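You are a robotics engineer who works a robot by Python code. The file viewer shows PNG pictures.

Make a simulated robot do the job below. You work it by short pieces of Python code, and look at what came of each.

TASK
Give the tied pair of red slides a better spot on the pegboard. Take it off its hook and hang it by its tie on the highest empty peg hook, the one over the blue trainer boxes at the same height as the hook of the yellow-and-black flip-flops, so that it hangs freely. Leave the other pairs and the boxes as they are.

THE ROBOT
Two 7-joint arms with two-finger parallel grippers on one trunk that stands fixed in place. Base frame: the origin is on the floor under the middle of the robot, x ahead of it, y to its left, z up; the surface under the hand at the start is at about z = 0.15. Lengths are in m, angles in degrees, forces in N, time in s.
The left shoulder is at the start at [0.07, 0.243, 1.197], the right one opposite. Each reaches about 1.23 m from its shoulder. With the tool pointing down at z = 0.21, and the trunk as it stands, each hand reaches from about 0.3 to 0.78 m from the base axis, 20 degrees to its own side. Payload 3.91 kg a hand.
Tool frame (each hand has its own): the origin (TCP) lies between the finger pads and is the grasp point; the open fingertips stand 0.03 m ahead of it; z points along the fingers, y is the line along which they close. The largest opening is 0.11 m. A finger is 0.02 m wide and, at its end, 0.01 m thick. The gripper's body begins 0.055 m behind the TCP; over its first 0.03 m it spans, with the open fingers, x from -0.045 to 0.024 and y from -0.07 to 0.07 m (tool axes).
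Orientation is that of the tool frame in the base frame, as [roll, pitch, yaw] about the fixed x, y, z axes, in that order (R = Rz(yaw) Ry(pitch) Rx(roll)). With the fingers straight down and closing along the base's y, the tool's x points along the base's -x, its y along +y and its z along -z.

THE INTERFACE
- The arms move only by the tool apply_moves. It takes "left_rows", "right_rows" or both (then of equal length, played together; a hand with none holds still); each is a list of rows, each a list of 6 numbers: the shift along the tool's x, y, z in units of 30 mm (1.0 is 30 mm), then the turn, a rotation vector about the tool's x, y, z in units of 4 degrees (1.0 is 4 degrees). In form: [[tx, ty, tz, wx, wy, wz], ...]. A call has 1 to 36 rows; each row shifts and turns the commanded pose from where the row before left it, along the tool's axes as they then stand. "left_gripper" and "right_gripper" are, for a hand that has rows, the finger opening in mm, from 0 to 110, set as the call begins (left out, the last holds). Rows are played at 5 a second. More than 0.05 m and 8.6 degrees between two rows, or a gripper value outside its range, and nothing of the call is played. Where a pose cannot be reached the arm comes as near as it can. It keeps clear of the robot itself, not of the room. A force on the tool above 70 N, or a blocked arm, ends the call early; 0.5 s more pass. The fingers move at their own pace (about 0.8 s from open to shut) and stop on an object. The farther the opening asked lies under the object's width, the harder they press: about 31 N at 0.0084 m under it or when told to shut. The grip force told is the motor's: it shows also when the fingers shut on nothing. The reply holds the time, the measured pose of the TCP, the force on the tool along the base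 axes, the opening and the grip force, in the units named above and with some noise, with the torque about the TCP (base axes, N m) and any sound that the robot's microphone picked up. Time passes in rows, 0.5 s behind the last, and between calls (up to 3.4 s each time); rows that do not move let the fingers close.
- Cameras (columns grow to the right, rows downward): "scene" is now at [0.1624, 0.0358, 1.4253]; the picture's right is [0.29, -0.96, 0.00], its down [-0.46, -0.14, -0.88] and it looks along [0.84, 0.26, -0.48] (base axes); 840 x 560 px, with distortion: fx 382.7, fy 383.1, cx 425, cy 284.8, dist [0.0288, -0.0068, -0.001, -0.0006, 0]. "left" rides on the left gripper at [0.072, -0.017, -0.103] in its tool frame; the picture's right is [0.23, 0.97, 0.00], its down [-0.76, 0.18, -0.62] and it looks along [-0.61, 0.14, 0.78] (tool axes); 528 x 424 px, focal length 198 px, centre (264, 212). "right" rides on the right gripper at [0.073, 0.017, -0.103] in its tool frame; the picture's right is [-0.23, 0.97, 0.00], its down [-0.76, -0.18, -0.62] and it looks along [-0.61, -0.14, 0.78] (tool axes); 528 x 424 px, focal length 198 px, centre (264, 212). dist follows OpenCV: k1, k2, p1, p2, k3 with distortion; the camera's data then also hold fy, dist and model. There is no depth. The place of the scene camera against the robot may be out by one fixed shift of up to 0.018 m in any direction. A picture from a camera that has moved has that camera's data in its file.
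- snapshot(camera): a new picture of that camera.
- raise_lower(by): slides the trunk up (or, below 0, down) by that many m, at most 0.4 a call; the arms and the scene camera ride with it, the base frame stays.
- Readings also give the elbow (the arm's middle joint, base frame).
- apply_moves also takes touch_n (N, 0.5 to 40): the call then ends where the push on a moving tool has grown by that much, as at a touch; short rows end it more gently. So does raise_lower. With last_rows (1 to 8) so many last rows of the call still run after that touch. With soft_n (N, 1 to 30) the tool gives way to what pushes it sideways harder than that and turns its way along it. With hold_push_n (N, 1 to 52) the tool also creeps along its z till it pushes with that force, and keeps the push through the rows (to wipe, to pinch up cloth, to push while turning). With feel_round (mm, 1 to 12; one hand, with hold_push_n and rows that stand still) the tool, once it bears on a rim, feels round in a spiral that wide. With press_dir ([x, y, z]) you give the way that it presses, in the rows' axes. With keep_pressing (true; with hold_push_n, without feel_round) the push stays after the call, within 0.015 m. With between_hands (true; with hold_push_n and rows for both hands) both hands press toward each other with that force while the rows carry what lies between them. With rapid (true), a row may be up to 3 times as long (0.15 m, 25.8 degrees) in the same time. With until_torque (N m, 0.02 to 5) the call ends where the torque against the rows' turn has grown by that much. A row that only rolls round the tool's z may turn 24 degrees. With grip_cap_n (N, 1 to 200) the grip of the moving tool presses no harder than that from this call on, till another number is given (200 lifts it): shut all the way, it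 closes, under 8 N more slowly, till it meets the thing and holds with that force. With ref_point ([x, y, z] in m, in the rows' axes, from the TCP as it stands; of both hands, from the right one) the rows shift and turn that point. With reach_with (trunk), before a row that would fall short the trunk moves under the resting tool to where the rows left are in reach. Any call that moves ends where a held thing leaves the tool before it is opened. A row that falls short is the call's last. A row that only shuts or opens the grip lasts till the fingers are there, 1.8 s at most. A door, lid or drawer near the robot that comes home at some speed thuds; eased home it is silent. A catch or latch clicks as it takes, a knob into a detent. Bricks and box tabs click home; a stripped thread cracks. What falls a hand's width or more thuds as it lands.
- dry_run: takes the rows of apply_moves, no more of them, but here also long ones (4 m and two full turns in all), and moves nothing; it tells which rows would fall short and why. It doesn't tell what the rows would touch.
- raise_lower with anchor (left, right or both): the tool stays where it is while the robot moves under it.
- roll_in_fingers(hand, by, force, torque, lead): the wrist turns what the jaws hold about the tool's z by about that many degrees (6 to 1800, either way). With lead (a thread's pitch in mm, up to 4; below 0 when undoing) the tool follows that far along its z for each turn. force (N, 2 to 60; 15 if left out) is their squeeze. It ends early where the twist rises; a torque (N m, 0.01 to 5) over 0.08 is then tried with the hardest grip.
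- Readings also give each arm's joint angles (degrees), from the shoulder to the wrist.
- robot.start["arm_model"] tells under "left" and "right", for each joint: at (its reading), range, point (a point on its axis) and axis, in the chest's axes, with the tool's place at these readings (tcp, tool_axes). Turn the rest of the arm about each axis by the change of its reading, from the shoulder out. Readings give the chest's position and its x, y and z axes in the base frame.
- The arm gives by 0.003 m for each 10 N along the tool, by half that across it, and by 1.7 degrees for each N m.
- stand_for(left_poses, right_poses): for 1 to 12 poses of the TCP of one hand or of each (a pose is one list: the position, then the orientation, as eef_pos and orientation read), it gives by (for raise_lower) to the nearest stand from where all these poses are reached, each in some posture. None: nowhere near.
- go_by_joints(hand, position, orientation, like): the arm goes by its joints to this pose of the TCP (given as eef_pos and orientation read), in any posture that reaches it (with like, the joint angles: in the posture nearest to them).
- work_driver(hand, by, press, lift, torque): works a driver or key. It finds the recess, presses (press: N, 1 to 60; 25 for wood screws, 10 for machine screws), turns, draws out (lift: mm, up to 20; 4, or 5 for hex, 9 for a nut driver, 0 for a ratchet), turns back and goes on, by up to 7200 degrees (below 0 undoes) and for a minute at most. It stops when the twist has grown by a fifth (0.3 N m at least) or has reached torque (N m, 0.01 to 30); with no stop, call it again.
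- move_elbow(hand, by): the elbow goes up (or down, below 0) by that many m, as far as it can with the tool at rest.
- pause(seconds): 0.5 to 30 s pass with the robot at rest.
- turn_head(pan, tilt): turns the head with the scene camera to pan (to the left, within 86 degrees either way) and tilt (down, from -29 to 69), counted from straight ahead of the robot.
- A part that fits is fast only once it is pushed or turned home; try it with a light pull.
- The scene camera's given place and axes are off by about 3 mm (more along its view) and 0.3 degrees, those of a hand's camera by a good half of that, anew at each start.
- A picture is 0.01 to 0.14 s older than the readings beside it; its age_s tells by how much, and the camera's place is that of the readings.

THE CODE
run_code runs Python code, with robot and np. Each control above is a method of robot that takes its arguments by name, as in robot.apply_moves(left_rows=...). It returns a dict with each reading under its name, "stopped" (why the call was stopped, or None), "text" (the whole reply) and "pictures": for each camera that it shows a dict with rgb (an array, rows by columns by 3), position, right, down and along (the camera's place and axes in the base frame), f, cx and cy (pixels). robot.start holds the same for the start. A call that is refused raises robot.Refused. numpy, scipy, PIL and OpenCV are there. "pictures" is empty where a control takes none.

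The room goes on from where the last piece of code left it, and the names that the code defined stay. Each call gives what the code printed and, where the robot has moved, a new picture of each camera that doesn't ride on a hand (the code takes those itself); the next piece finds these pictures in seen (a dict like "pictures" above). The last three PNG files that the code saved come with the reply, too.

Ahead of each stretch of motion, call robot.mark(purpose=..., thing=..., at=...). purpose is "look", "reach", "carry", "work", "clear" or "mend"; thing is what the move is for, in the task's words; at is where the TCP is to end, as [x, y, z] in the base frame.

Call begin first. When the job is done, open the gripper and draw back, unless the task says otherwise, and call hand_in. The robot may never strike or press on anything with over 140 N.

Request:
begin()

```text
The code runs in /workdir/runs/start0.
t: 0.0
left_eef_pos: [0.5766, 0.6026, 1.4834]
left_orientation: [179.9, 0.1, 179.9]
left_contact_force: [-0.9, -0.7, 1.0]
left_wrist_torque: [0.0, -0.03, -0.03]
left_grip_width: 0.1101
left_finger_force: 0.1
left_joint angles: [1.5, 125.2, 19.3, 92.0, 127.3, -105.6, 13.2]
left_elbow: [0.0974, 0.681, 1.5184]
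right_eef_pos: [0.5431, -0.0094, 1.4796]
right_orientation: [-179.9, -0.1, 180.0]
right_contact_force: [-0.3, 0.7, -0.3]
right_wrist_torque: [0.01, -0.01, -0.01]
right_grip_width: 0.11
right_finger_force: 0.0
right_joint angles: [117.8, 27.0, -67.1, 103.7, -54.4, 115.1, -89.9]
right_elbow: [0.5037, -0.4575, 1.4441]
trunk travel left (down, up): [-0.642, 0.298]
chest position: [0.0088, 0.0032, 1.1965]
chest axes: [[1.0, 0.0, -0.0071], [0.0, 1.0, -0.0031], [0.0071, 0.0031, 1.0]]
head pan, tilt: [17.1, 28.2]
at 0 s; pictures: scene
```

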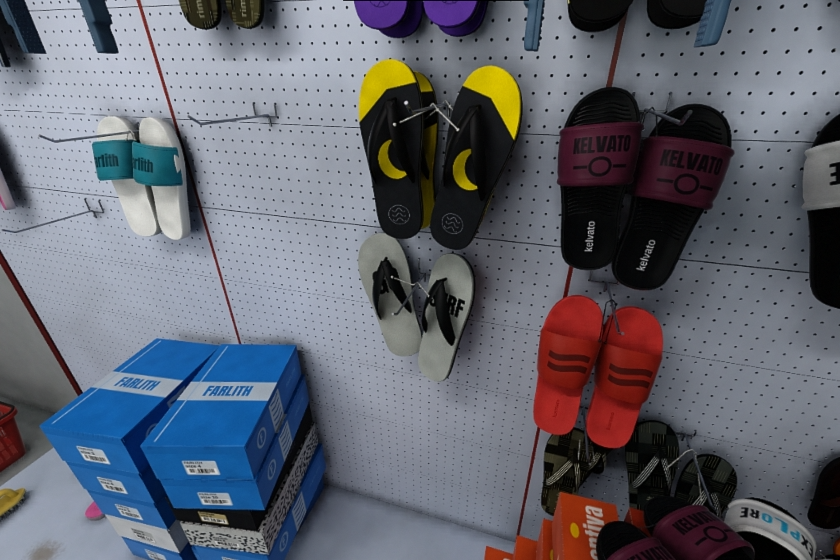

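```python
from PIL import Image
import cv2, json
print(robot.start.keys())
for k,v in robot.start.items():
    if k not in ('pictures','text'): print(k, v)
def save(p,name,scale=1,box=None):
    im=Image.fromarray(p['rgb'])
    if box: im=im.crop(box)
    if scale!=1: im=im.resize((int(im.width*scale),int(im.height*scale)),Image.LANCZOS)
    im.save(name)
P={}
for c in ['scene','left','right']:
    r=robot.snapshot(camera=c)
    p=r['pictures'][c]; P[c]=p
    print(c,{k:v for k,v in p.items() if k!='rgb'})
save(P['scene'],'s0.png',2)
save(P['left'],'l0.png',2)
save(P['right'],'r0.png',2)
```

```text
dict_keys(['stopped', 'text', 't', 'left_eef_pos', 'left_orientation', 'left_contact_force', 'left_wrist_torque', 'left_grip_width', 'left_finger_force', 'left_joint angles', 'left_elbow', 'right_eef_pos', 'right_orientation', 'right_contact_force', 'right_wrist_torque', 'right_grip_width', 'right_finger_force', 'right_joint angles', 'right_elbow', 'trunk travel left (down, up)', 'chest position', 'chest axes', 'head pan, tilt', 'pictures', 'arm_model'])
stopped None
t 0.0
left_eef_pos [0.5766, 0.6026, 1.4834]
left_orientation [179.9, 0.1, 179.9]
left_contact_force [-0.9, -0.7, 1.0]
left_wrist_torque [0.0, -0.03, -0.03]
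left_grip_width 0.1101
left_finger_force 0.1
left_joint angles [1.5, 125.2, 19.3, 92.0, 127.3, -105.6, 13.2]
left_elbow [0.0974, 0.681, 1.5184]
right_eef_pos [0.5431, -0.0094, 1.4796]
right_orientation [-179.9, -0.1, 180.0]
right_contact_force [-0.3, 0.7, -0.3]
right_wrist_torque [0.01, -0.01, -0.01]
right_grip_width 0.11
right_finger_force 0.0
right_joint angles [117.8, 27.0, -67.1, 103.7, -54.4, 115.1, -89.9]
right_elbow [0.5037, -0.4575, 1.4441]
trunk travel left (down, up) [-0.642, 0.298]
chest position [0.0088, 0.0032, 1.1965]
chest axes [[1.0, 0.0, -0.0071], [0.0, 1.0, -0.0031], [0.0071, 0.0031, 1.0]]
head pan, tilt [17.1, 28.2]
arm_model {'left': {'at': [1.52, 125.15, 19.31, 92.05, 127.3, -105.6, 13.18], 'range': [[-66.0, 170.0], [-23.0, 147.0], [-147.0, 147.0], [2.0, 144.0], [-164.0, 164.0], [-115.0, 115.0], [-172.0, 172.0]], 'point': [[0.0614, 0.1522, 0.0016], [0.0614, 0.2388, 0.0019], [0.0583, 0.3712, 0.0957], [0.0856, 0.6729, 0.3256], [0.2353, 0.6677, 0.3923], [0.5525, 0.5929, 0.4876], [0.5532, 0.5932, 0.4326]], 'axis': [[0.0, -1.0, -0.0031], [0.9994, -0.0001, 0.0337], [0.0194, -0.8159, -0.5779], [0.3565, 0.5457, -0.7584], [-0.9342, 0.2204, -0.2806], [-0.2272, -0.9738, -0.0085], [-0.0138, -0.0055, 0.9999]], 'slides': [False, False, False, False, False, False, False], 'tcp': [0.5551, 0.594, 0.2976], 'tool_axes': [[-0.9999, -0.0007, -0.0138], [-0.0008, 1.0, 0.0055], [0.0138, 0.0055, -0.9999]]}, 'right': {'at': [117.81, 27.01, -67.11, 103.72, -54.42, 115.06, -89.92], 'range': [[-66.0, 170.0], [-23.0, 147.0], [-147.0, 147.0], [2.0, 144.0], [-164.0, 164.0], [-115.0, 115.0], [-172.0, 172.0]], 'point': [[0.0614, -0.1596, 0.0007], [0.0614, -0.2462, 0.0004], [0.1888, -0.3201, 0.0685], [0.4928, -0.4621, 0.2476], [0.5217, -0.327, 0.3359], [0.5194, -0.0202, 0.4813], [0.5201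, -0.0199, 0.4263]], 'axis': [[0.0, -1.0, -0.0031], [0.4729, 0.0027, -0.8811], [0.785, -0.4555, 0.4199], [-0.5913, -0.3488, 0.7271], [-0.0068, 0.9037, 0.428], [-0.9999, -0.0012, -0.0134], [0.0134, 0.005, -0.9999]], 'slides': [False, False, False, False, False, False, False], 'tcp': [0.5219, -0.0192, 0.2913], 'tool_axes': [[-0.9999, 0.0002, -0.0134], [0.0001, 1.0, 0.005], [0.0134, 0.005, -0.9999]]}}
scene {'position': array([0.1624, 0.0358, 1.4253]), 'right': array([ 2.935e-01, -9.560e-01,  8.000e-04]), 'down': array([-0.4576, -0.1413, -0.8779]), 'along': array([ 0.8393,  0.2573, -0.4789]), 'f': 382.7, 'cx': 425.0, 'cy': 284.8, 'fy': 383.1, 'dist': array([ 0.0288, -0.0068, -0.001 , -0.0006,  0.    ]), 'model': 'radial', 'age_s': 0.114}
left {'position': array([0.5042, 0.5858, 1.585 ]), 'right': array([-0.2281,  0.9736, -0.0013]), 'down': array([0.762 , 0.1793, 0.6223]), 'along': array([ 0.6061,  0.141 , -0.7827]), 'f': 198.4, 'cx': 264.0, 'cy': 212.0, 'age_s': 0.11}
right {'position': array([0.4713, 0.0084, 1.5819]), 'right': array([ 0.2274,  0.9738, -0.0021]), 'down': array([ 0.7625, -0.1767,  0.6224]), 'along': array([ 0.6057, -0.1431, -0.7827]), 'f': 198.4, 'cx': 264.0, 'cy': 212.0, 'age_s': 0.111}
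at 0 s; pictures: s0.png, l0.png, r0.png
```

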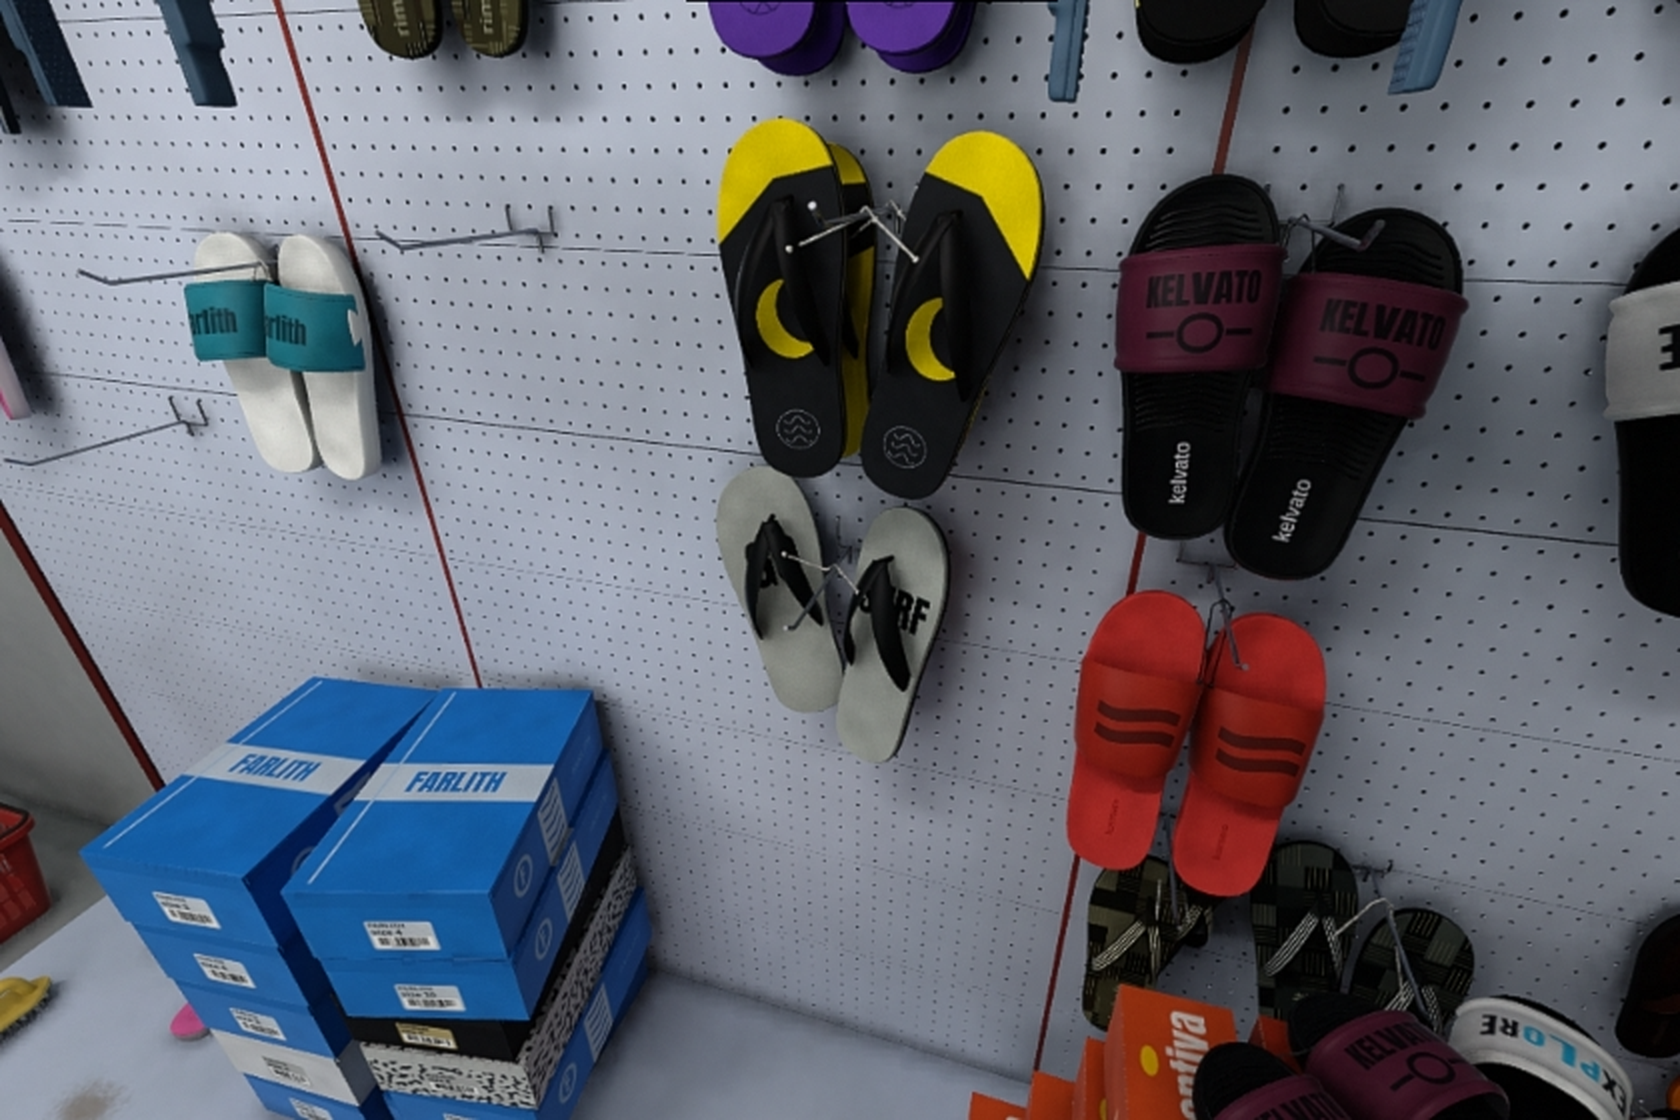

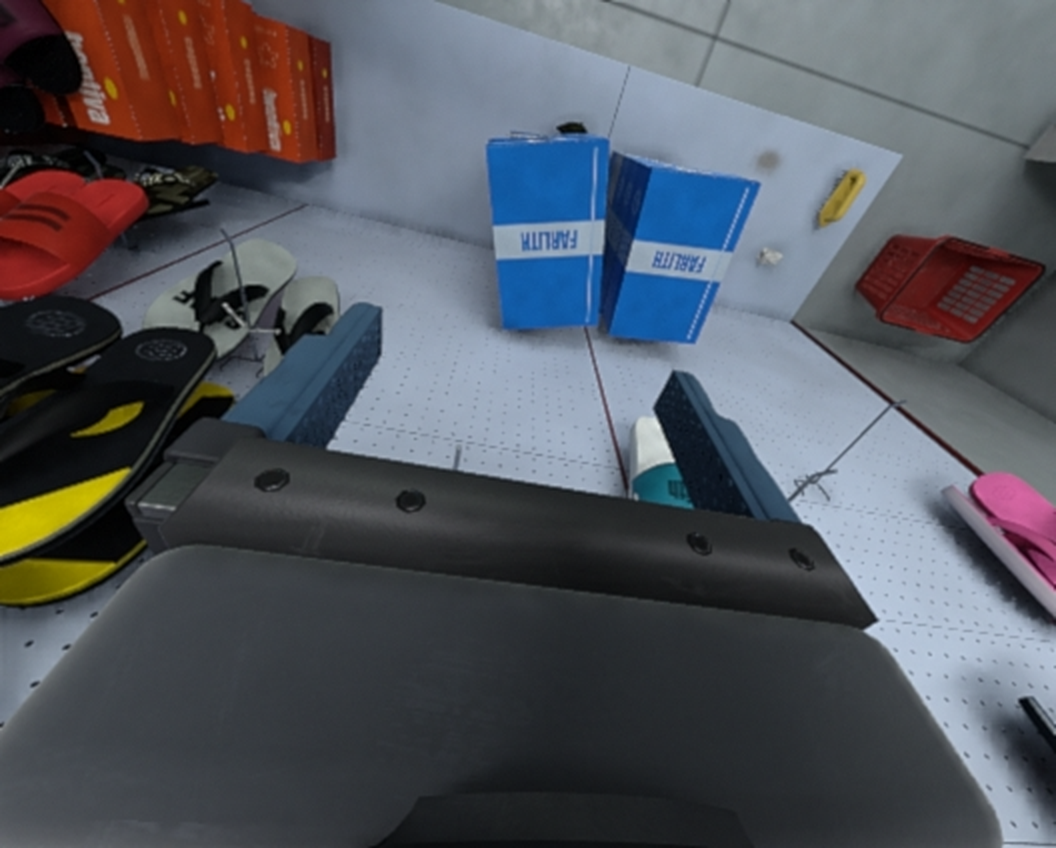

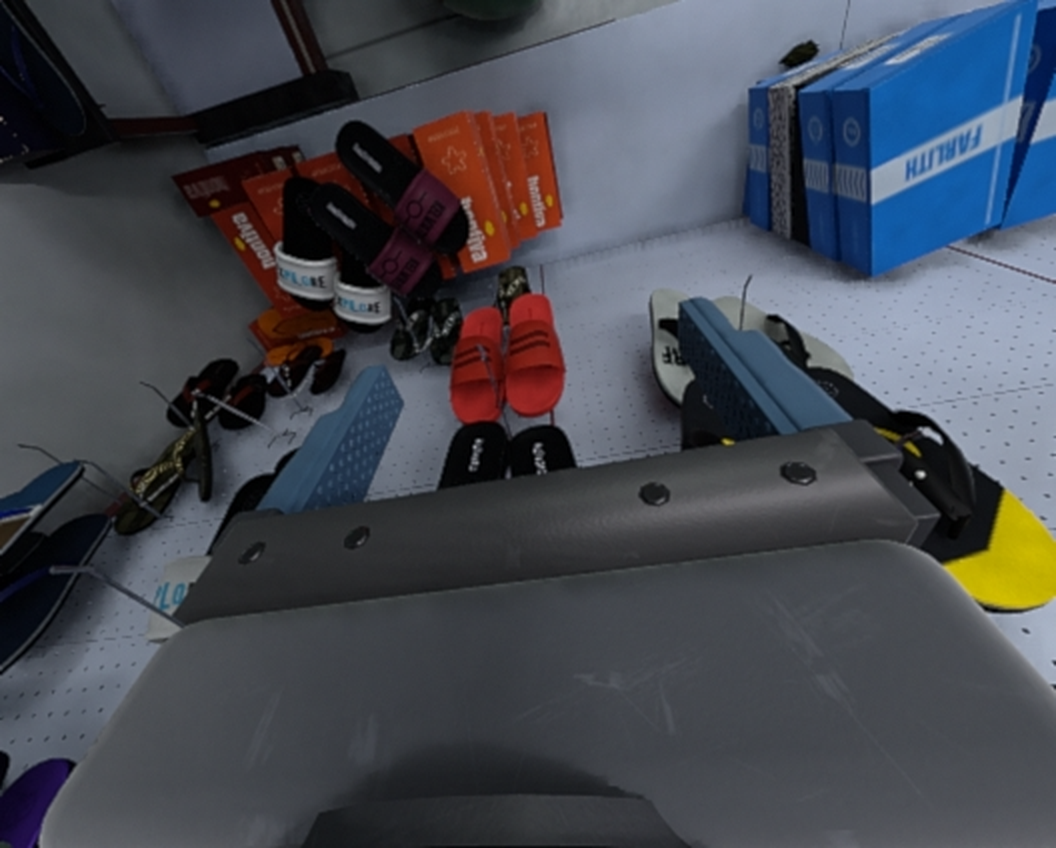

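```python
def save(p,name,scale=1,box=None,gamma=1.0):
    a=p['rgb'] if isinstance(p,dict) else p
    if gamma!=1: a=(255*(a/255.)**gamma)
    im=Image.fromarray(np.clip(a,0,255).astype(np.uint8))
    if box: im=im.crop(box)
    if scale!=1: im=im.resize((int(im.width*scale),int(im.height*scale)),Image.BICUBIC)
    im.save(name)
def avg(c,n=6):
    ps=[robot.snapshot(camera=c)['pictures'][c] for i in range(n)]
    p=dict(ps[-1]); p['rgb']=np.mean([q['rgb'].astype(float) for q in ps],axis=0)
    for k in ['position','right','down','along']: p[k]=np.mean([q[k] for q in ps],axis=0)
    return p
S0=avg('scene'); R0=avg('right'); L0=avg('left')
save(S0,'a.png',8,(550,260,670,380),0.7)
save(S0,'b.png',8,(170,80,300,150))
save(R0,'c.png',9,(210,130,310,230),0.7)
print(robot.snapshot(camera='scene')['text'])
```

```text
taken
at 0 s; pictures: a.png, b.png, c.png
```

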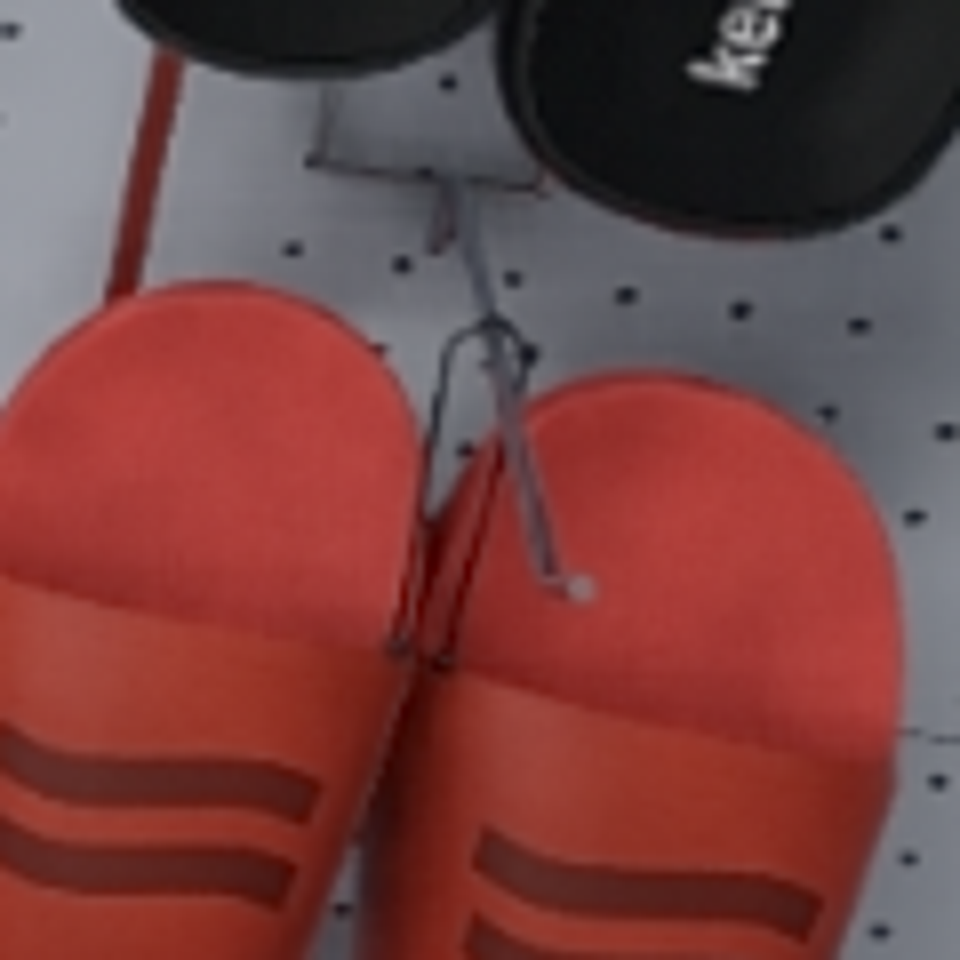

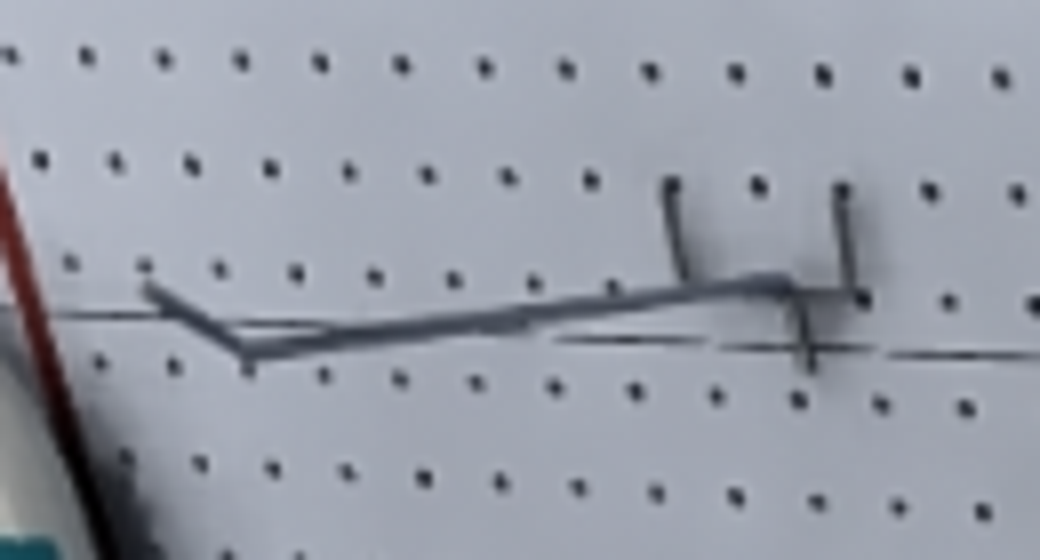

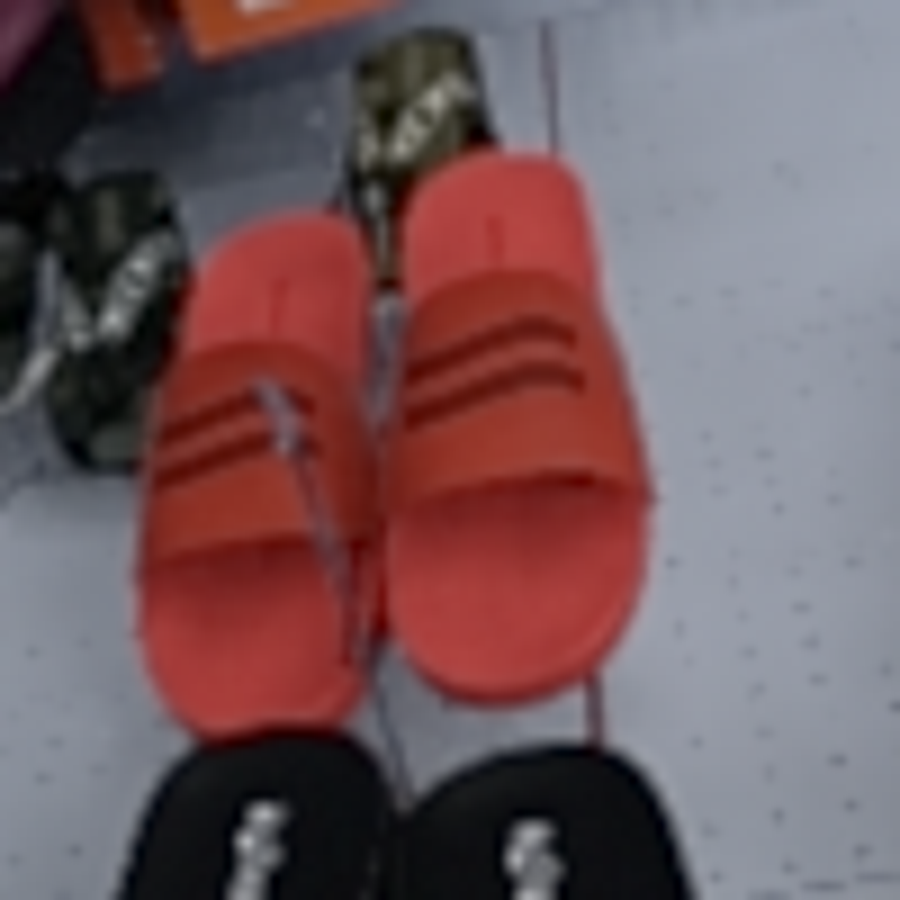

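```python
from scipy.spatial.transform import Rotation as Rot
from scipy.optimize import least_squares
np.set_printoptions(precision=4,suppress=True)
def KD(p):
    K=np.array([[p['f'],0,p['cx']],[0,p.get('fy',p['f']),p['cy']],[0,0,1.]])
    D=np.array(p.get('dist',np.zeros(5)),float)
    return K,D
def RC(p):
    M=np.array([p['right'],p['down'],p['along']]).T
    u,s,vt=np.linalg.svd(M); return u@vt
def ray(p,uv):
    K,D=KD(p)
    x=cv2.undistortPoints(np.array([[uv]],float),K,D)[0,0]
    d=RC(p)@np.array([x[0],x[1],1.]); return np.array(p['position']),d/np.linalg.norm(d)
def proj(p,X):
    K,D=KD(p); X=np.atleast_2d(np.array(X,float))
    c=(X-p['position'])@RC(p)
    uv,_=cv2.projectPoints(c,np.zeros(3),np.zeros(3),K,D)
    return uv[:,0].squeeze()
def tri(*obs):
    A=np.zeros((3,3));b=np.zeros(3)
    for p,uv in obs:
        o,d=ray(p,uv); M=np.eye(3)-np.outer(d,d); A+=M;b+=M@o
    X=np.linalg.solve(A,b)
    return X,[np.round(proj(p,X)-uv,1) for p,uv in obs]
def onx(p,uv,x):
    o,d=ray(p,uv); return o+d*(x-o[0])/d[0]
def cr(box,s,u,v): return (box[0]+u/s-0.5,box[1]+v/s-0.5)
a=lambda u,v:cr((550,260),8,u,v); b=lambda u,v:cr((170,80),8,u,v); c=lambda u,v:cr((210,130),9,u,v)
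print('src tip',tri((S0,a(580,588)),(R0,c(262,385))))
print('src bend',tri((S0,a(548,580)),(R0,c(288,440))))
print('grey tip',tri((S0,(787/2,628/2)),(R0,(750/2,276/2)),(L0,(222/2,231/2))))
print('blue box corner front-right top',tri((S0,(490/2,893/2)),(R0,(869/2,89/2)),(L0,(488/2,143/2))))
print('blue box corner back-right top',tri((S0,(591/2,690/2)),(R0,(872/2,277/2)),(L0,(503/2,329/2))))
print('low empty hook tip',tri((S0,(6/2,460/2)),(L0,(905/2,401/2))))
print('low empty hook base',tri((S0,(186/2,421/2)),(L0,(812/2,480/2))))
print('red line bottom',tri((S0,(1035/2,1085/2)),(R0,(541/2,264/2)),(L0,(305/2,205/2))))
save(L0,'a.png',6,(180,180,330,270))
save(L0,'b.png',6,(0,60,180,200),0.7)
save(S0,'c.png',5,(510,250,700,470),0.7)
```

```text
src tip (array([ 0.7046, -0.1143,  1.0835]), [array([3.7, 0.3]), array([ 1.8, -0.3])])
src bend (array([ 0.7335, -0.1163,  1.0659]), [array([3.7, 0.3]), array([ 1.7, -0.3])])
grey tip (array([0.7008, 0.2522, 1.0561]), [array([ 4. , -2.8]), array([ 0.8, -1.1]), array([ 2.4, -1.1])])
blue box corner front-right top (array([0.5642, 0.5323, 0.7682]), [array([ 2.9, -1.7]), array([ 0.6, -2. ]), array([0.8, 0.3])])
blue box corner back-right top (array([0.883 , 0.6228, 0.7702]), [array([ 3.7, -1.8]), array([ 0.7, -1.2]), array([ 1.3, -0.7])])
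low empty hook tip (array([0.7036, 1.2189, 1.0975]), [array([ 4.9, -0.1]), array([ 3.1, -1.2])])
low empty hook base (array([0.8882, 1.2004, 1.0921]), [array([ 3.1, -0.6]), array([ 1.9, -1. ])])
red line bottom (array([ 0.893 , -0.0473,  0.158 ]), [array([ 1.9, -2.7]), array([-0.1,  0.1]), array([ 1.1, -1.3])])
at 0 s; pictures: a.png, b.png, c.png
```

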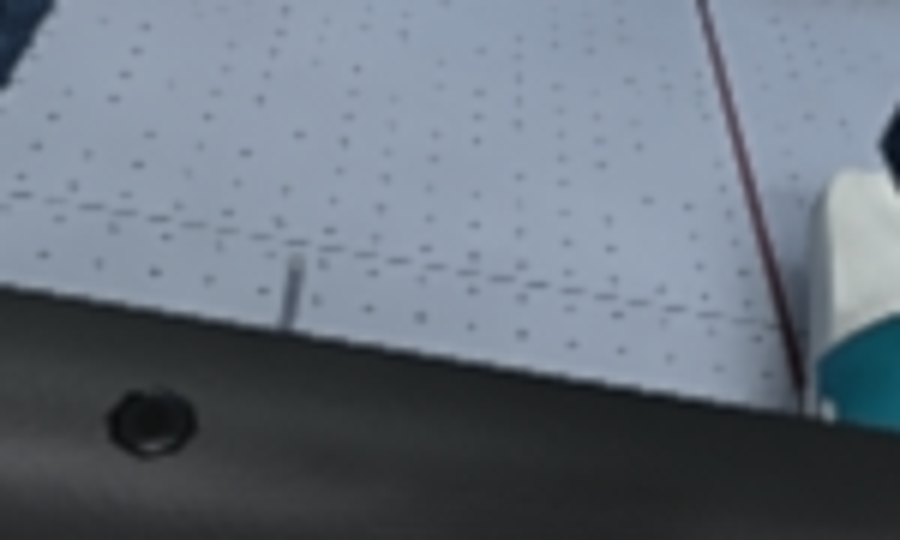

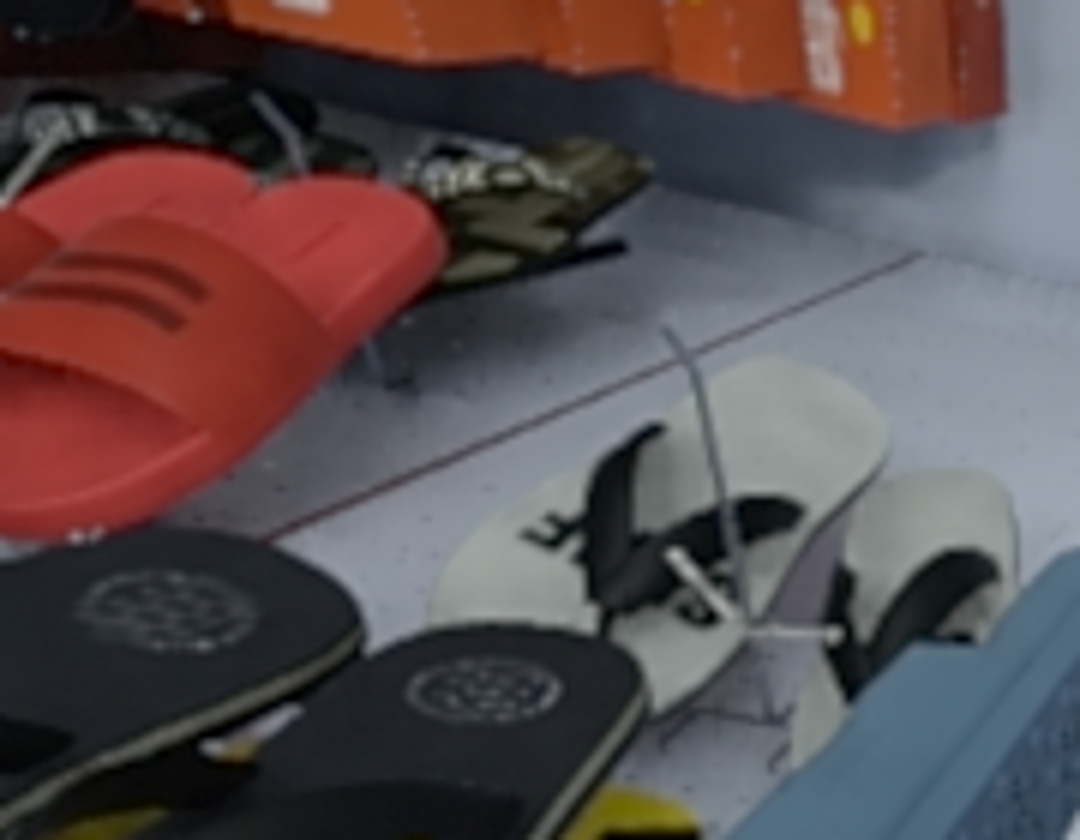

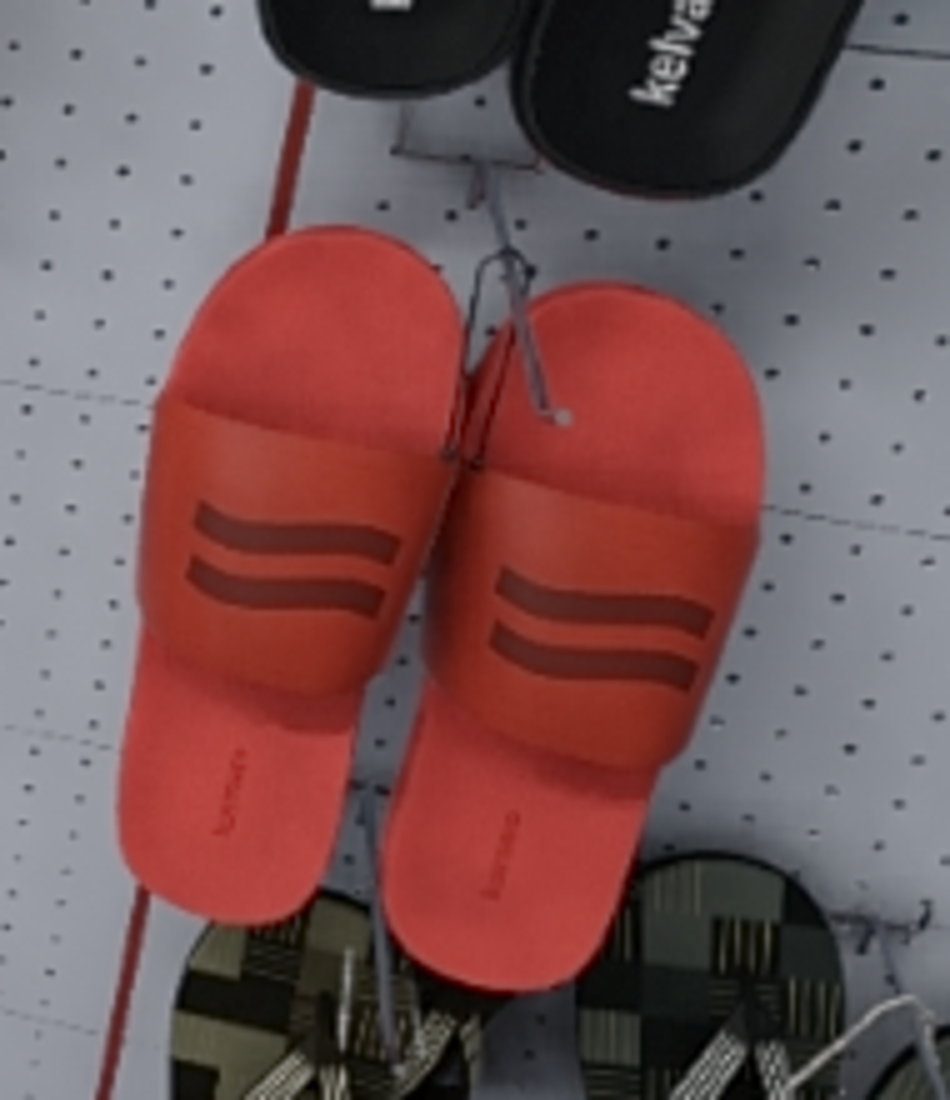

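```python
def grid(p,items,name,half=14,s=10,gamma=0.7,cols=4):
    tiles=[]
    for it in items:
        q,(u,v)=it if isinstance(it[0],dict) else (p,it)
        a=(255*(np.array(q['rgb'],float)/255.)**gamma).astype(np.float32)
        n=2*half*s
        M=np.array([[1/s,0,u-half],[0,1/s,v-half]])
        t=cv2.warpAffine(a,M,(n,n),flags=cv2.INTER_CUBIC|cv2.WARP_INVERSE_MAP)
        t=np.ascontiguousarray(np.clip(t,0,255).astype(np.uint8))
        cv2.drawMarker(t,(n//2,n//2),(0,255,0),cv2.MARKER_CROSS,10,1)
        cv2.putText(t,f'{u:.1f},{v:.1f}',(3,14),0,0.45,(255,255,0),1)
        t[-2:]=255;t[:,-2:]=255
        tiles.append(t)
    while len(tiles)%cols: tiles.append(np.zeros_like(tiles[0]))
    Image.fromarray(np.vstack([np.hstack(tiles[i:i+cols]) for i in range(0,len(tiles),cols)])).save(name)
grid(None,[(S0,(393.5,314)),(R0,(375,138)),(L0,(111,115)),
 (S0,(245,446.5)),(R0,(434.5,44.5)),(L0,(244,71.5)),
 (S0,(295.5,345)),(R0,(436,138.5)),(L0,(251.5,164.5)),
 (S0,(517.5,542.5)),(R0,(270.5,132)),(L0,(152.5,102.5))],'a.png',cols=3)
save(S0,'b.png',5,(500,0,750,70),0.7)
save(S0,'c.png',6,(0,0,150,70),0.7)
for h in ['left','right']:
    t=np.array(robot.start[h+'_eef_pos']); Rm=Rot.from_euler('xyz',robot.start[h+'_orientation'],degrees=True).as_matrix()
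    for sy in (-1,1):
        print(h,sy,[proj(S0,t+Rm@np.array([sx*0.01,sy*0.055,0.03])) for sx in (-1,1)])
```

```text
left -1 [array([123.4744,  43.8145]), array([107.0296,  42.5847])]
left 1 [array([57.0675, 44.0263]), array([39.1956, 42.8952])]
right -1 [array([708.1447,  33.8238]), array([717.3344,  31.3024])]
right 1 [array([553.1037,  39.2967]), array([552.712 ,  37.3431])]
at 0 s; pictures: a.png, b.png, c.png
```

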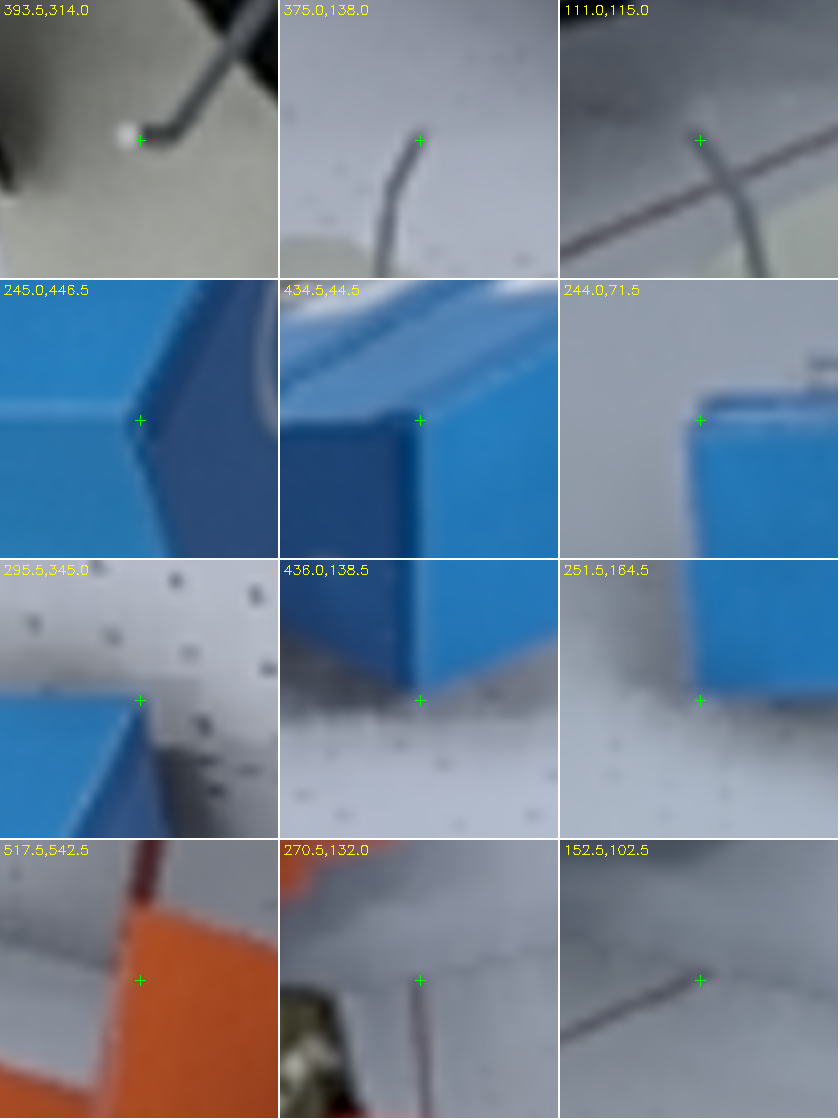

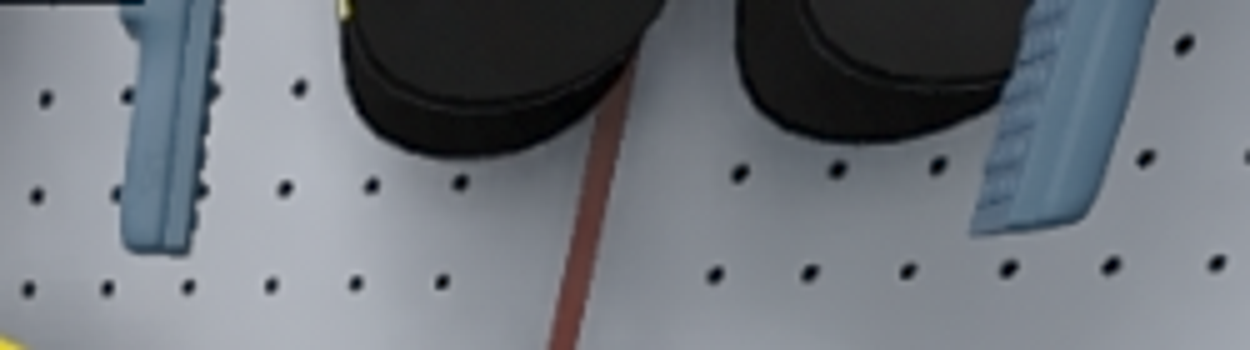

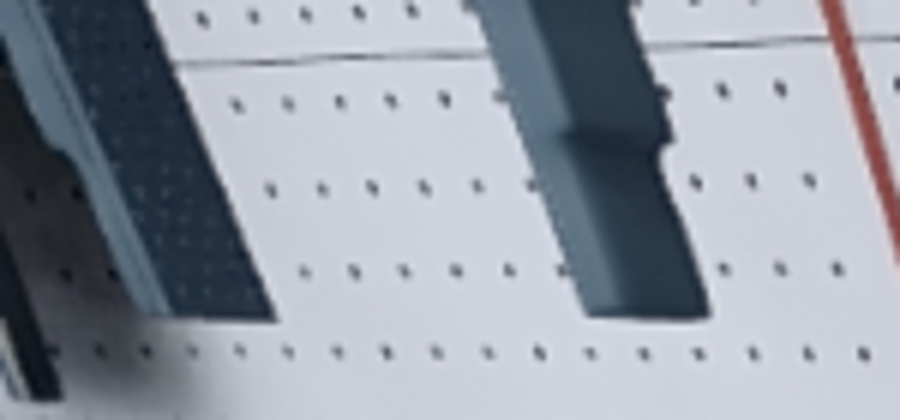

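```python
def pose(r,h):
    return np.array(r[h+'_eef_pos']),Rot.from_euler('xyz',r[h+'_orientation'],degrees=True).as_matrix()
def adj(p,dp,dr):
    q=dict(p); Rm=RC(p)@Rot.from_rotvec(dr).as_matrix()
    q['position']=np.array(p['position'])+dp; q['right'],q['down'],q['along']=Rm.T; return q
tl,Rl=pose(robot.start,'left'); tr,Rr=pose(robot.start,'right')
known=[(tl+Rl@[-.01,.055,.03],(45.7,52.8)),(tl+Rl@[.01,.055,.03],(28,52)),(tl+Rl@[.01,-.055,.03],(97.2,52)),
       (tr+Rr@[-.01,.055,.03],(537.3,50.5)),(tr+Rr@[-.01,-.055,.03],(693.7,46.5))]
l=lambda u,v:cr((180,180),6,u,v)
pts={'greytip':dict(S=(392.3,313.5),R=(375,137.3),L=(110.3,114.2)),
 'greybend':dict(S=(397,313.6),R=(372.2,143.2),L=(114.8,120.5)),
 'box1':dict(S=(244.3,446),R=(434.3,44.3),L=(243.2,71.8)),
 'box2':dict(S=(295.6,344.8),R=(435.8,137.8),L=(251.2,163.8)),
 'redb':dict(S=(516.3,542),R=(270.2,132),L=(152.8,101.9)),
 'srctip':dict(S=a(580,588),R=c(262,385)),
 'srcbend':dict(S=a(548,580),R=c(288,440)),
 'dsttip':dict(S=b(146,286),L=l(297,256)),
 'lowtip':dict(S=(3,229.6),L=(452,200.2))}
names=list(pts)
X0=np.array([tri(*[({'S':S0,'R':R0,'L':L0}[k],v) for k,v in pts[n].items()])[0] for n in names])
def cams(x): return {'S':adj(S0,x[0:3],x[3:6]),'R':adj(R0,x[6:9],x[9:12]),'L':adj(L0,x[12:15],x[15:18])}
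def res(x):
    C=cams(x); r=[x[0:3]/0.011,x[3:6]/np.radians(.3),x[6:9]/.002,x[9:12]/np.radians(.2),x[12:15]/.002,x[15:18]/np.radians(.2)]
    for X,uv in known: r.append((proj(C['S'],X)-uv)/1.2)
    for i,n in enumerate(names):
        for k,uv in pts[n].items(): r.append((proj(C[k],x[18+3*i:21+3*i])-uv)/0.5)
    return np.concatenate(r)
sol=least_squares(res,np.r_[np.zeros(18),X0.ravel()])
x=sol.x; print(sol.cost, x[:18].reshape(6,3)); C0=cams(x); cal=x[:18].copy()
for i,n in enumerate(names): print(n,x[18+3*i:21+3*i])
Sc=C0['S']
for nm,uv in [('dst base',b(790,283)),('dst hole1',b(671,185)),('dst hole2',b(842,189)),('src base',a(450,180)),('src l',a(315,160)),('src r',a(543,187))]:
    print(nm,onx(Sc,uv,0.89))
print('dst bend',onx(Sc,b(248,352),0.725))
```

```text
10.093847683472093 [[ 0.0071 -0.0076  0.0079]
 [ 0.0009  0.0031  0.004 ]
 [-0.0001 -0.      0.0018]
 [-0.001   0.0023  0.0003]
 [ 0.0006 -0.0013  0.0019]
 [-0.0003  0.0027 -0.0007]]
greytip [0.7003 0.2494 1.0639]
greybend [0.7192 0.2486 1.052 ]
box1 [0.5671 0.5269 0.7804]
box2 [0.8807 0.6162 0.7819]
redb [ 0.8959 -0.0475  0.1582]
srctip [ 0.6988 -0.1152  1.0985]
srcbend [ 0.7272 -0.1171  1.0813]
dsttip [0.6988 0.5791 1.3747]
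lowtip [0.7003 1.1904 1.1167]
dst base [0.89   0.5757 1.3611]
dst hole1 [0.89   0.6051 1.3825]
dst hole2 [0.89   0.5556 1.3828]
src base [ 0.89   -0.1147  1.0857]
src l [ 0.89   -0.0846  1.0866]
src r [ 0.89   -0.1347  1.0869]
dst bend [0.725  0.5846 1.3603]
at 0 s; pictures: none, as the robot has not moved
```

```python
Rc,Lc=C0['R'],C0['L']
def onz(p,uv,z):
    o,d=ray(p,uv); return o+d*(z-o[2])/d[2]
print('tie top',onz(Sc,a(490,320),1.088))
s5=lambda u,v:cr((510,250),5,u,v); l6=lambda u,v:cr((0,60),6,u,v)
F={'Lstripe1 outer':[(Sc,s5(198,513)),(Rc,c(582,381))],
'Lstripe1 inner':[(Sc,s5(396,553)),(Rc,c(408,420))],
'Lstripe2 outer':[(Sc,s5(191,567)),(Rc,c(574,337)),(Lc,l6(204,294))],
'Lstripe2 inner':[(Sc,s5(380,606)),(Rc,c(406,378))],
'Rstripe1 inner':[(Sc,s5(500,580)),(Rc,c(318,445))],
'Rstripe1 outer':[(Sc,s5(710,625)),(Rc,c(157,480))],
'Rstripe2 inner':[(Sc,s5(493,632)),(Rc,c(316,402))],
'Rstripe2 outer':[(Sc,s5(693,677)),(Rc,c(161,440))],
'Lstrap top outer':[(Sc,s5(160,398)),(Rc,c(648,492)),(Lc,l6(208,435))],
'Lstrap top inner':[(Sc,s5(455,458)),(Rc,c(392,505))],
'Rstrap top outer':[(Sc,s5(757,527)),(Rc,c(140,568))],
'L logo':[(Sc,s5(232,793)),(Rc,c(495,245)),(Lc,l6(325,235))],
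'R logo':[(Sc,s5(503,855)),(Rc,c(277,310))],
'L heel':[(Sc,s5(225,922)),(Rc,c(490,152)),(Lc,l6(380,182))],
'R heel':[(Sc,s5(490,990)),(Rc,c(280,215))],
'L toe':[(Sc,s5(340,232)),(Rc,c(505,688))],
'R toe':[(Sc,s5(630,290)),(Rc,c(265,730))],
}
for k,v in F.items(): print(k,*tri(*v))
print('kelvato L heel',tri((Sc,(1180/2,538/2)),(Rc,c(540,745))))
print('kelvato R heel',tri((Sc,(1285/2,577/2)),(Rc,c(280,730))))
# hole grid
g=S0['rgb'].mean(2).astype(np.float32)
bg=cv2.medianBlur(g.astype(np.uint8),9).astype(np.float32)
dk=(bg-g)/np.maximum(bg,1)
n,lab,st,cen=cv2.connectedComponentsWithStats(((dk>0.18)&(bg>80)).astype(np.uint8))
H=[]
for i in range(1,n):
    if 2<=st[i,4]<=16 and st[i,2]<6 and st[i,3]<6:
        ys,xs=np.nonzero(lab==i); w=dk[ys,xs]; H.append(((xs*w).sum()/w.sum(),(ys*w).sum()/w.sum()))
H=np.array(H); W=np.array([onx(Sc,h,0.893) for h in H])
import matplotlib; matplotlib.use('Agg')
```

```text
tie top [ 0.818  -0.1152  1.088 ]
Lstripe1 outer [ 0.7789 -0.0283  0.9818] [array([-0., -0.]), array([-0.,  0.])]
Lstripe1 inner [ 0.7823 -0.097   0.977 ] [array([-0.5, -0.1]), array([-0.3,  0. ])]
Lstripe2 outer [ 0.7738 -0.0288  0.959 ] [array([-0.2,  0.6]), array([0.2, 0.5]), array([-0.4, -0.4])]
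Lstripe2 inner [ 0.7745 -0.0955  0.958 ] [array([-0., -0.]), array([-0.,  0.])]
Rstripe1 inner [ 0.7898 -0.135   0.9677] [array([-0.3, -0. ]), array([-0.1,  0. ])]
Rstripe1 outer [ 0.7935 -0.2045  0.9616] [array([-0.9, -0.1]), array([-0.4,  0.1])]
Rstripe2 inner [ 0.7795 -0.1345  0.9518] [array([-0.5, -0.1]), array([-0.2,  0. ])]
Rstripe2 outer [ 0.7858 -0.2025  0.9432] [array([-0.7, -0.1]), array([-0.3,  0. ])]
Lstrap top outer [ 0.8219 -0.0114  1.0016] [array([ 0.5, -0.1]), array([0.3, 0.6]), array([ 0.3, -0.9])]
Lstrap top inner [ 0.7965 -0.1083  1.0127] [array([-2.2, -0.3]), array([-1.1,  0.1])]
Rstrap top outer [ 0.8131 -0.2144  0.9931] [array([-1.4, -0.1]), array([-0.6,  0.1])]
L logo [ 0.7751 -0.0596  0.8495] [array([-0.4,  1. ]), array([0.2, 0. ]), array([-0.6,  0.4])]
R logo [ 0.7868 -0.1629  0.8391] [array([0., 0.]), array([ 0., -0.])]
L heel [ 0.7543 -0.0604  0.8008] [array([-2.5,  0.6]), array([-0.7,  0.6]), array([-0.7, -0.2])]
R heel [ 0.7618 -0.1617  0.7924] [array([-1.9, -0.5]), array([-0.8,  0.1])]
L toe [ 0.8455 -0.069   1.0717] [array([2.4, 0.2]), array([ 1.3, -0.2])]
R toe [ 0.8529 -0.1665  1.0599] [array([0.1, 0. ]), array([ 0., -0.])]
kelvato L heel (array([ 0.8183, -0.0638,  1.1413]), [array([-4.7, -0.6]), array([-2.6,  0.3])])
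kelvato R heel (array([ 0.8094, -0.1486,  1.1205]), [array([-4.8, -0.3]), array([-2.3,  0.3])])
Traceback (most recent call last):
  File "code6", line 38, in <module>
    import matplotlib; matplotlib.use('Agg')
    ^^^^^^^^^^^^^^^^^
ModuleNotFoundError: No module named 'matplotlib'
at 0 s; pictures: none, as the robot has not moved
```

```python
from scipy.spatial.transform import Slerp
def Rtool(up,yaw=0,roll=0):
    # tool z pointing forward, raised by 'up' degrees; camera underneath
    return Rot.from_euler('z',yaw,degrees=True).as_matrix()@Rot.from_euler('y',-(90+up),degrees=True).as_matrix()@np.diag([-1.,1,-1])@Rot.from_euler('z',roll,degrees=True).as_matrix()
def rows_from(p0,R0_,poses):
    rows=[];p,Rm=np.array(p0),R0_
    for q,Q in poses:
        rows.append([float(v) for v in np.r_[Rm.T@(q-p)/0.03,np.degrees(Rot.from_matrix(Rm.T@Q).as_rotvec())/4]]); p,Rm=q,Q
    return rows
def line(p0,R0_,p1,R1,step=0.03,ang=6,ease=True):
    p0=np.array(p0,float);p1=np.array(p1,float)
    rv=Rot.from_matrix(R0_.T@R1).as_rotvec()
    n=max(1,int(np.ceil(max(np.linalg.norm(p1-p0)/step,np.degrees(np.linalg.norm(rv))/ang))))
    w=np.ones(n)
    if ease and n>1: w=np.r_[1/3,2/3,np.ones(max(n-2,0)),2/3,1/3]
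    s=np.cumsum(w)/w.sum()
    return [(p0+(p1-p0)*t,R0_@Rot.from_rotvec(rv*t).as_matrix()) for t in s]
def eul(Rm): return [float(v) for v in Rot.from_matrix(Rm).as_euler('xyz',degrees=True)]
A=(np.array([0.575,0.44,1.375]),Rtool(-45,0)); B=(np.array([0.60,0.03,1.07]),Rtool(5,-10)); Cc=(np.array([0.64,-0.113,1.0]),Rtool(15,0))
ps=line(tl,Rl,*A,0.035,7,False)+line(*A,*B,0.035,7,False)+line(*B,*Cc,0.035,7,False)+line(*Cc,[0.785,-0.113,1.04],Cc[1],0.04,7,False)
print(len(ps))
print(robot.dry_run(left_rows=rows_from(tl,Rl,ps))['text'])
ps2=[A,B,Cc,(np.array([0.785,-0.113,1.04]),Cc[1]),(np.array([0.6,-0.113,1.06]),Cc[1]),(np.array([0.58,0.58,1.33]),Cc[1]),(np.array([0.785,0.58,1.32]),Cc[1])]
print(robot.dry_run(left_rows=rows_from(tl,Rl,ps2))['text'])
# board holes rectified
im=np.full((1000,1500,3),255,np.uint8)
for w in W:
    cv2.circle(im,(int((1.0-w[1])*1000),int((1.7-w[2])*1000)),2,(0,0,0),-1)
Image.fromarray(im).save('a.png')
```

```text
31
left hand would fall short: row 12, 13, 14, 15, 16, 17, 18, 19, 20, 21, 22, 23, 24, 25, 26, 27 (row 12: joint 4 at its end (1 is at the shoulder); short by 0.008 m and 1.0 degrees; another posture of the arm reaches the last pose; with reach_with the robot looks for a place from which the rows are in reach)
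left hand would fall short: row 2, 3, 4, 5, 6, 7 (row 2: joint 4 at its end (1 is at the shoulder); short by 0.348 m and 34.0 degrees; another posture of the arm reaches the last pose; with reach_with the robot looks for a place from which the rows are in reach)
at 0 s; pictures: scene, a.png
```

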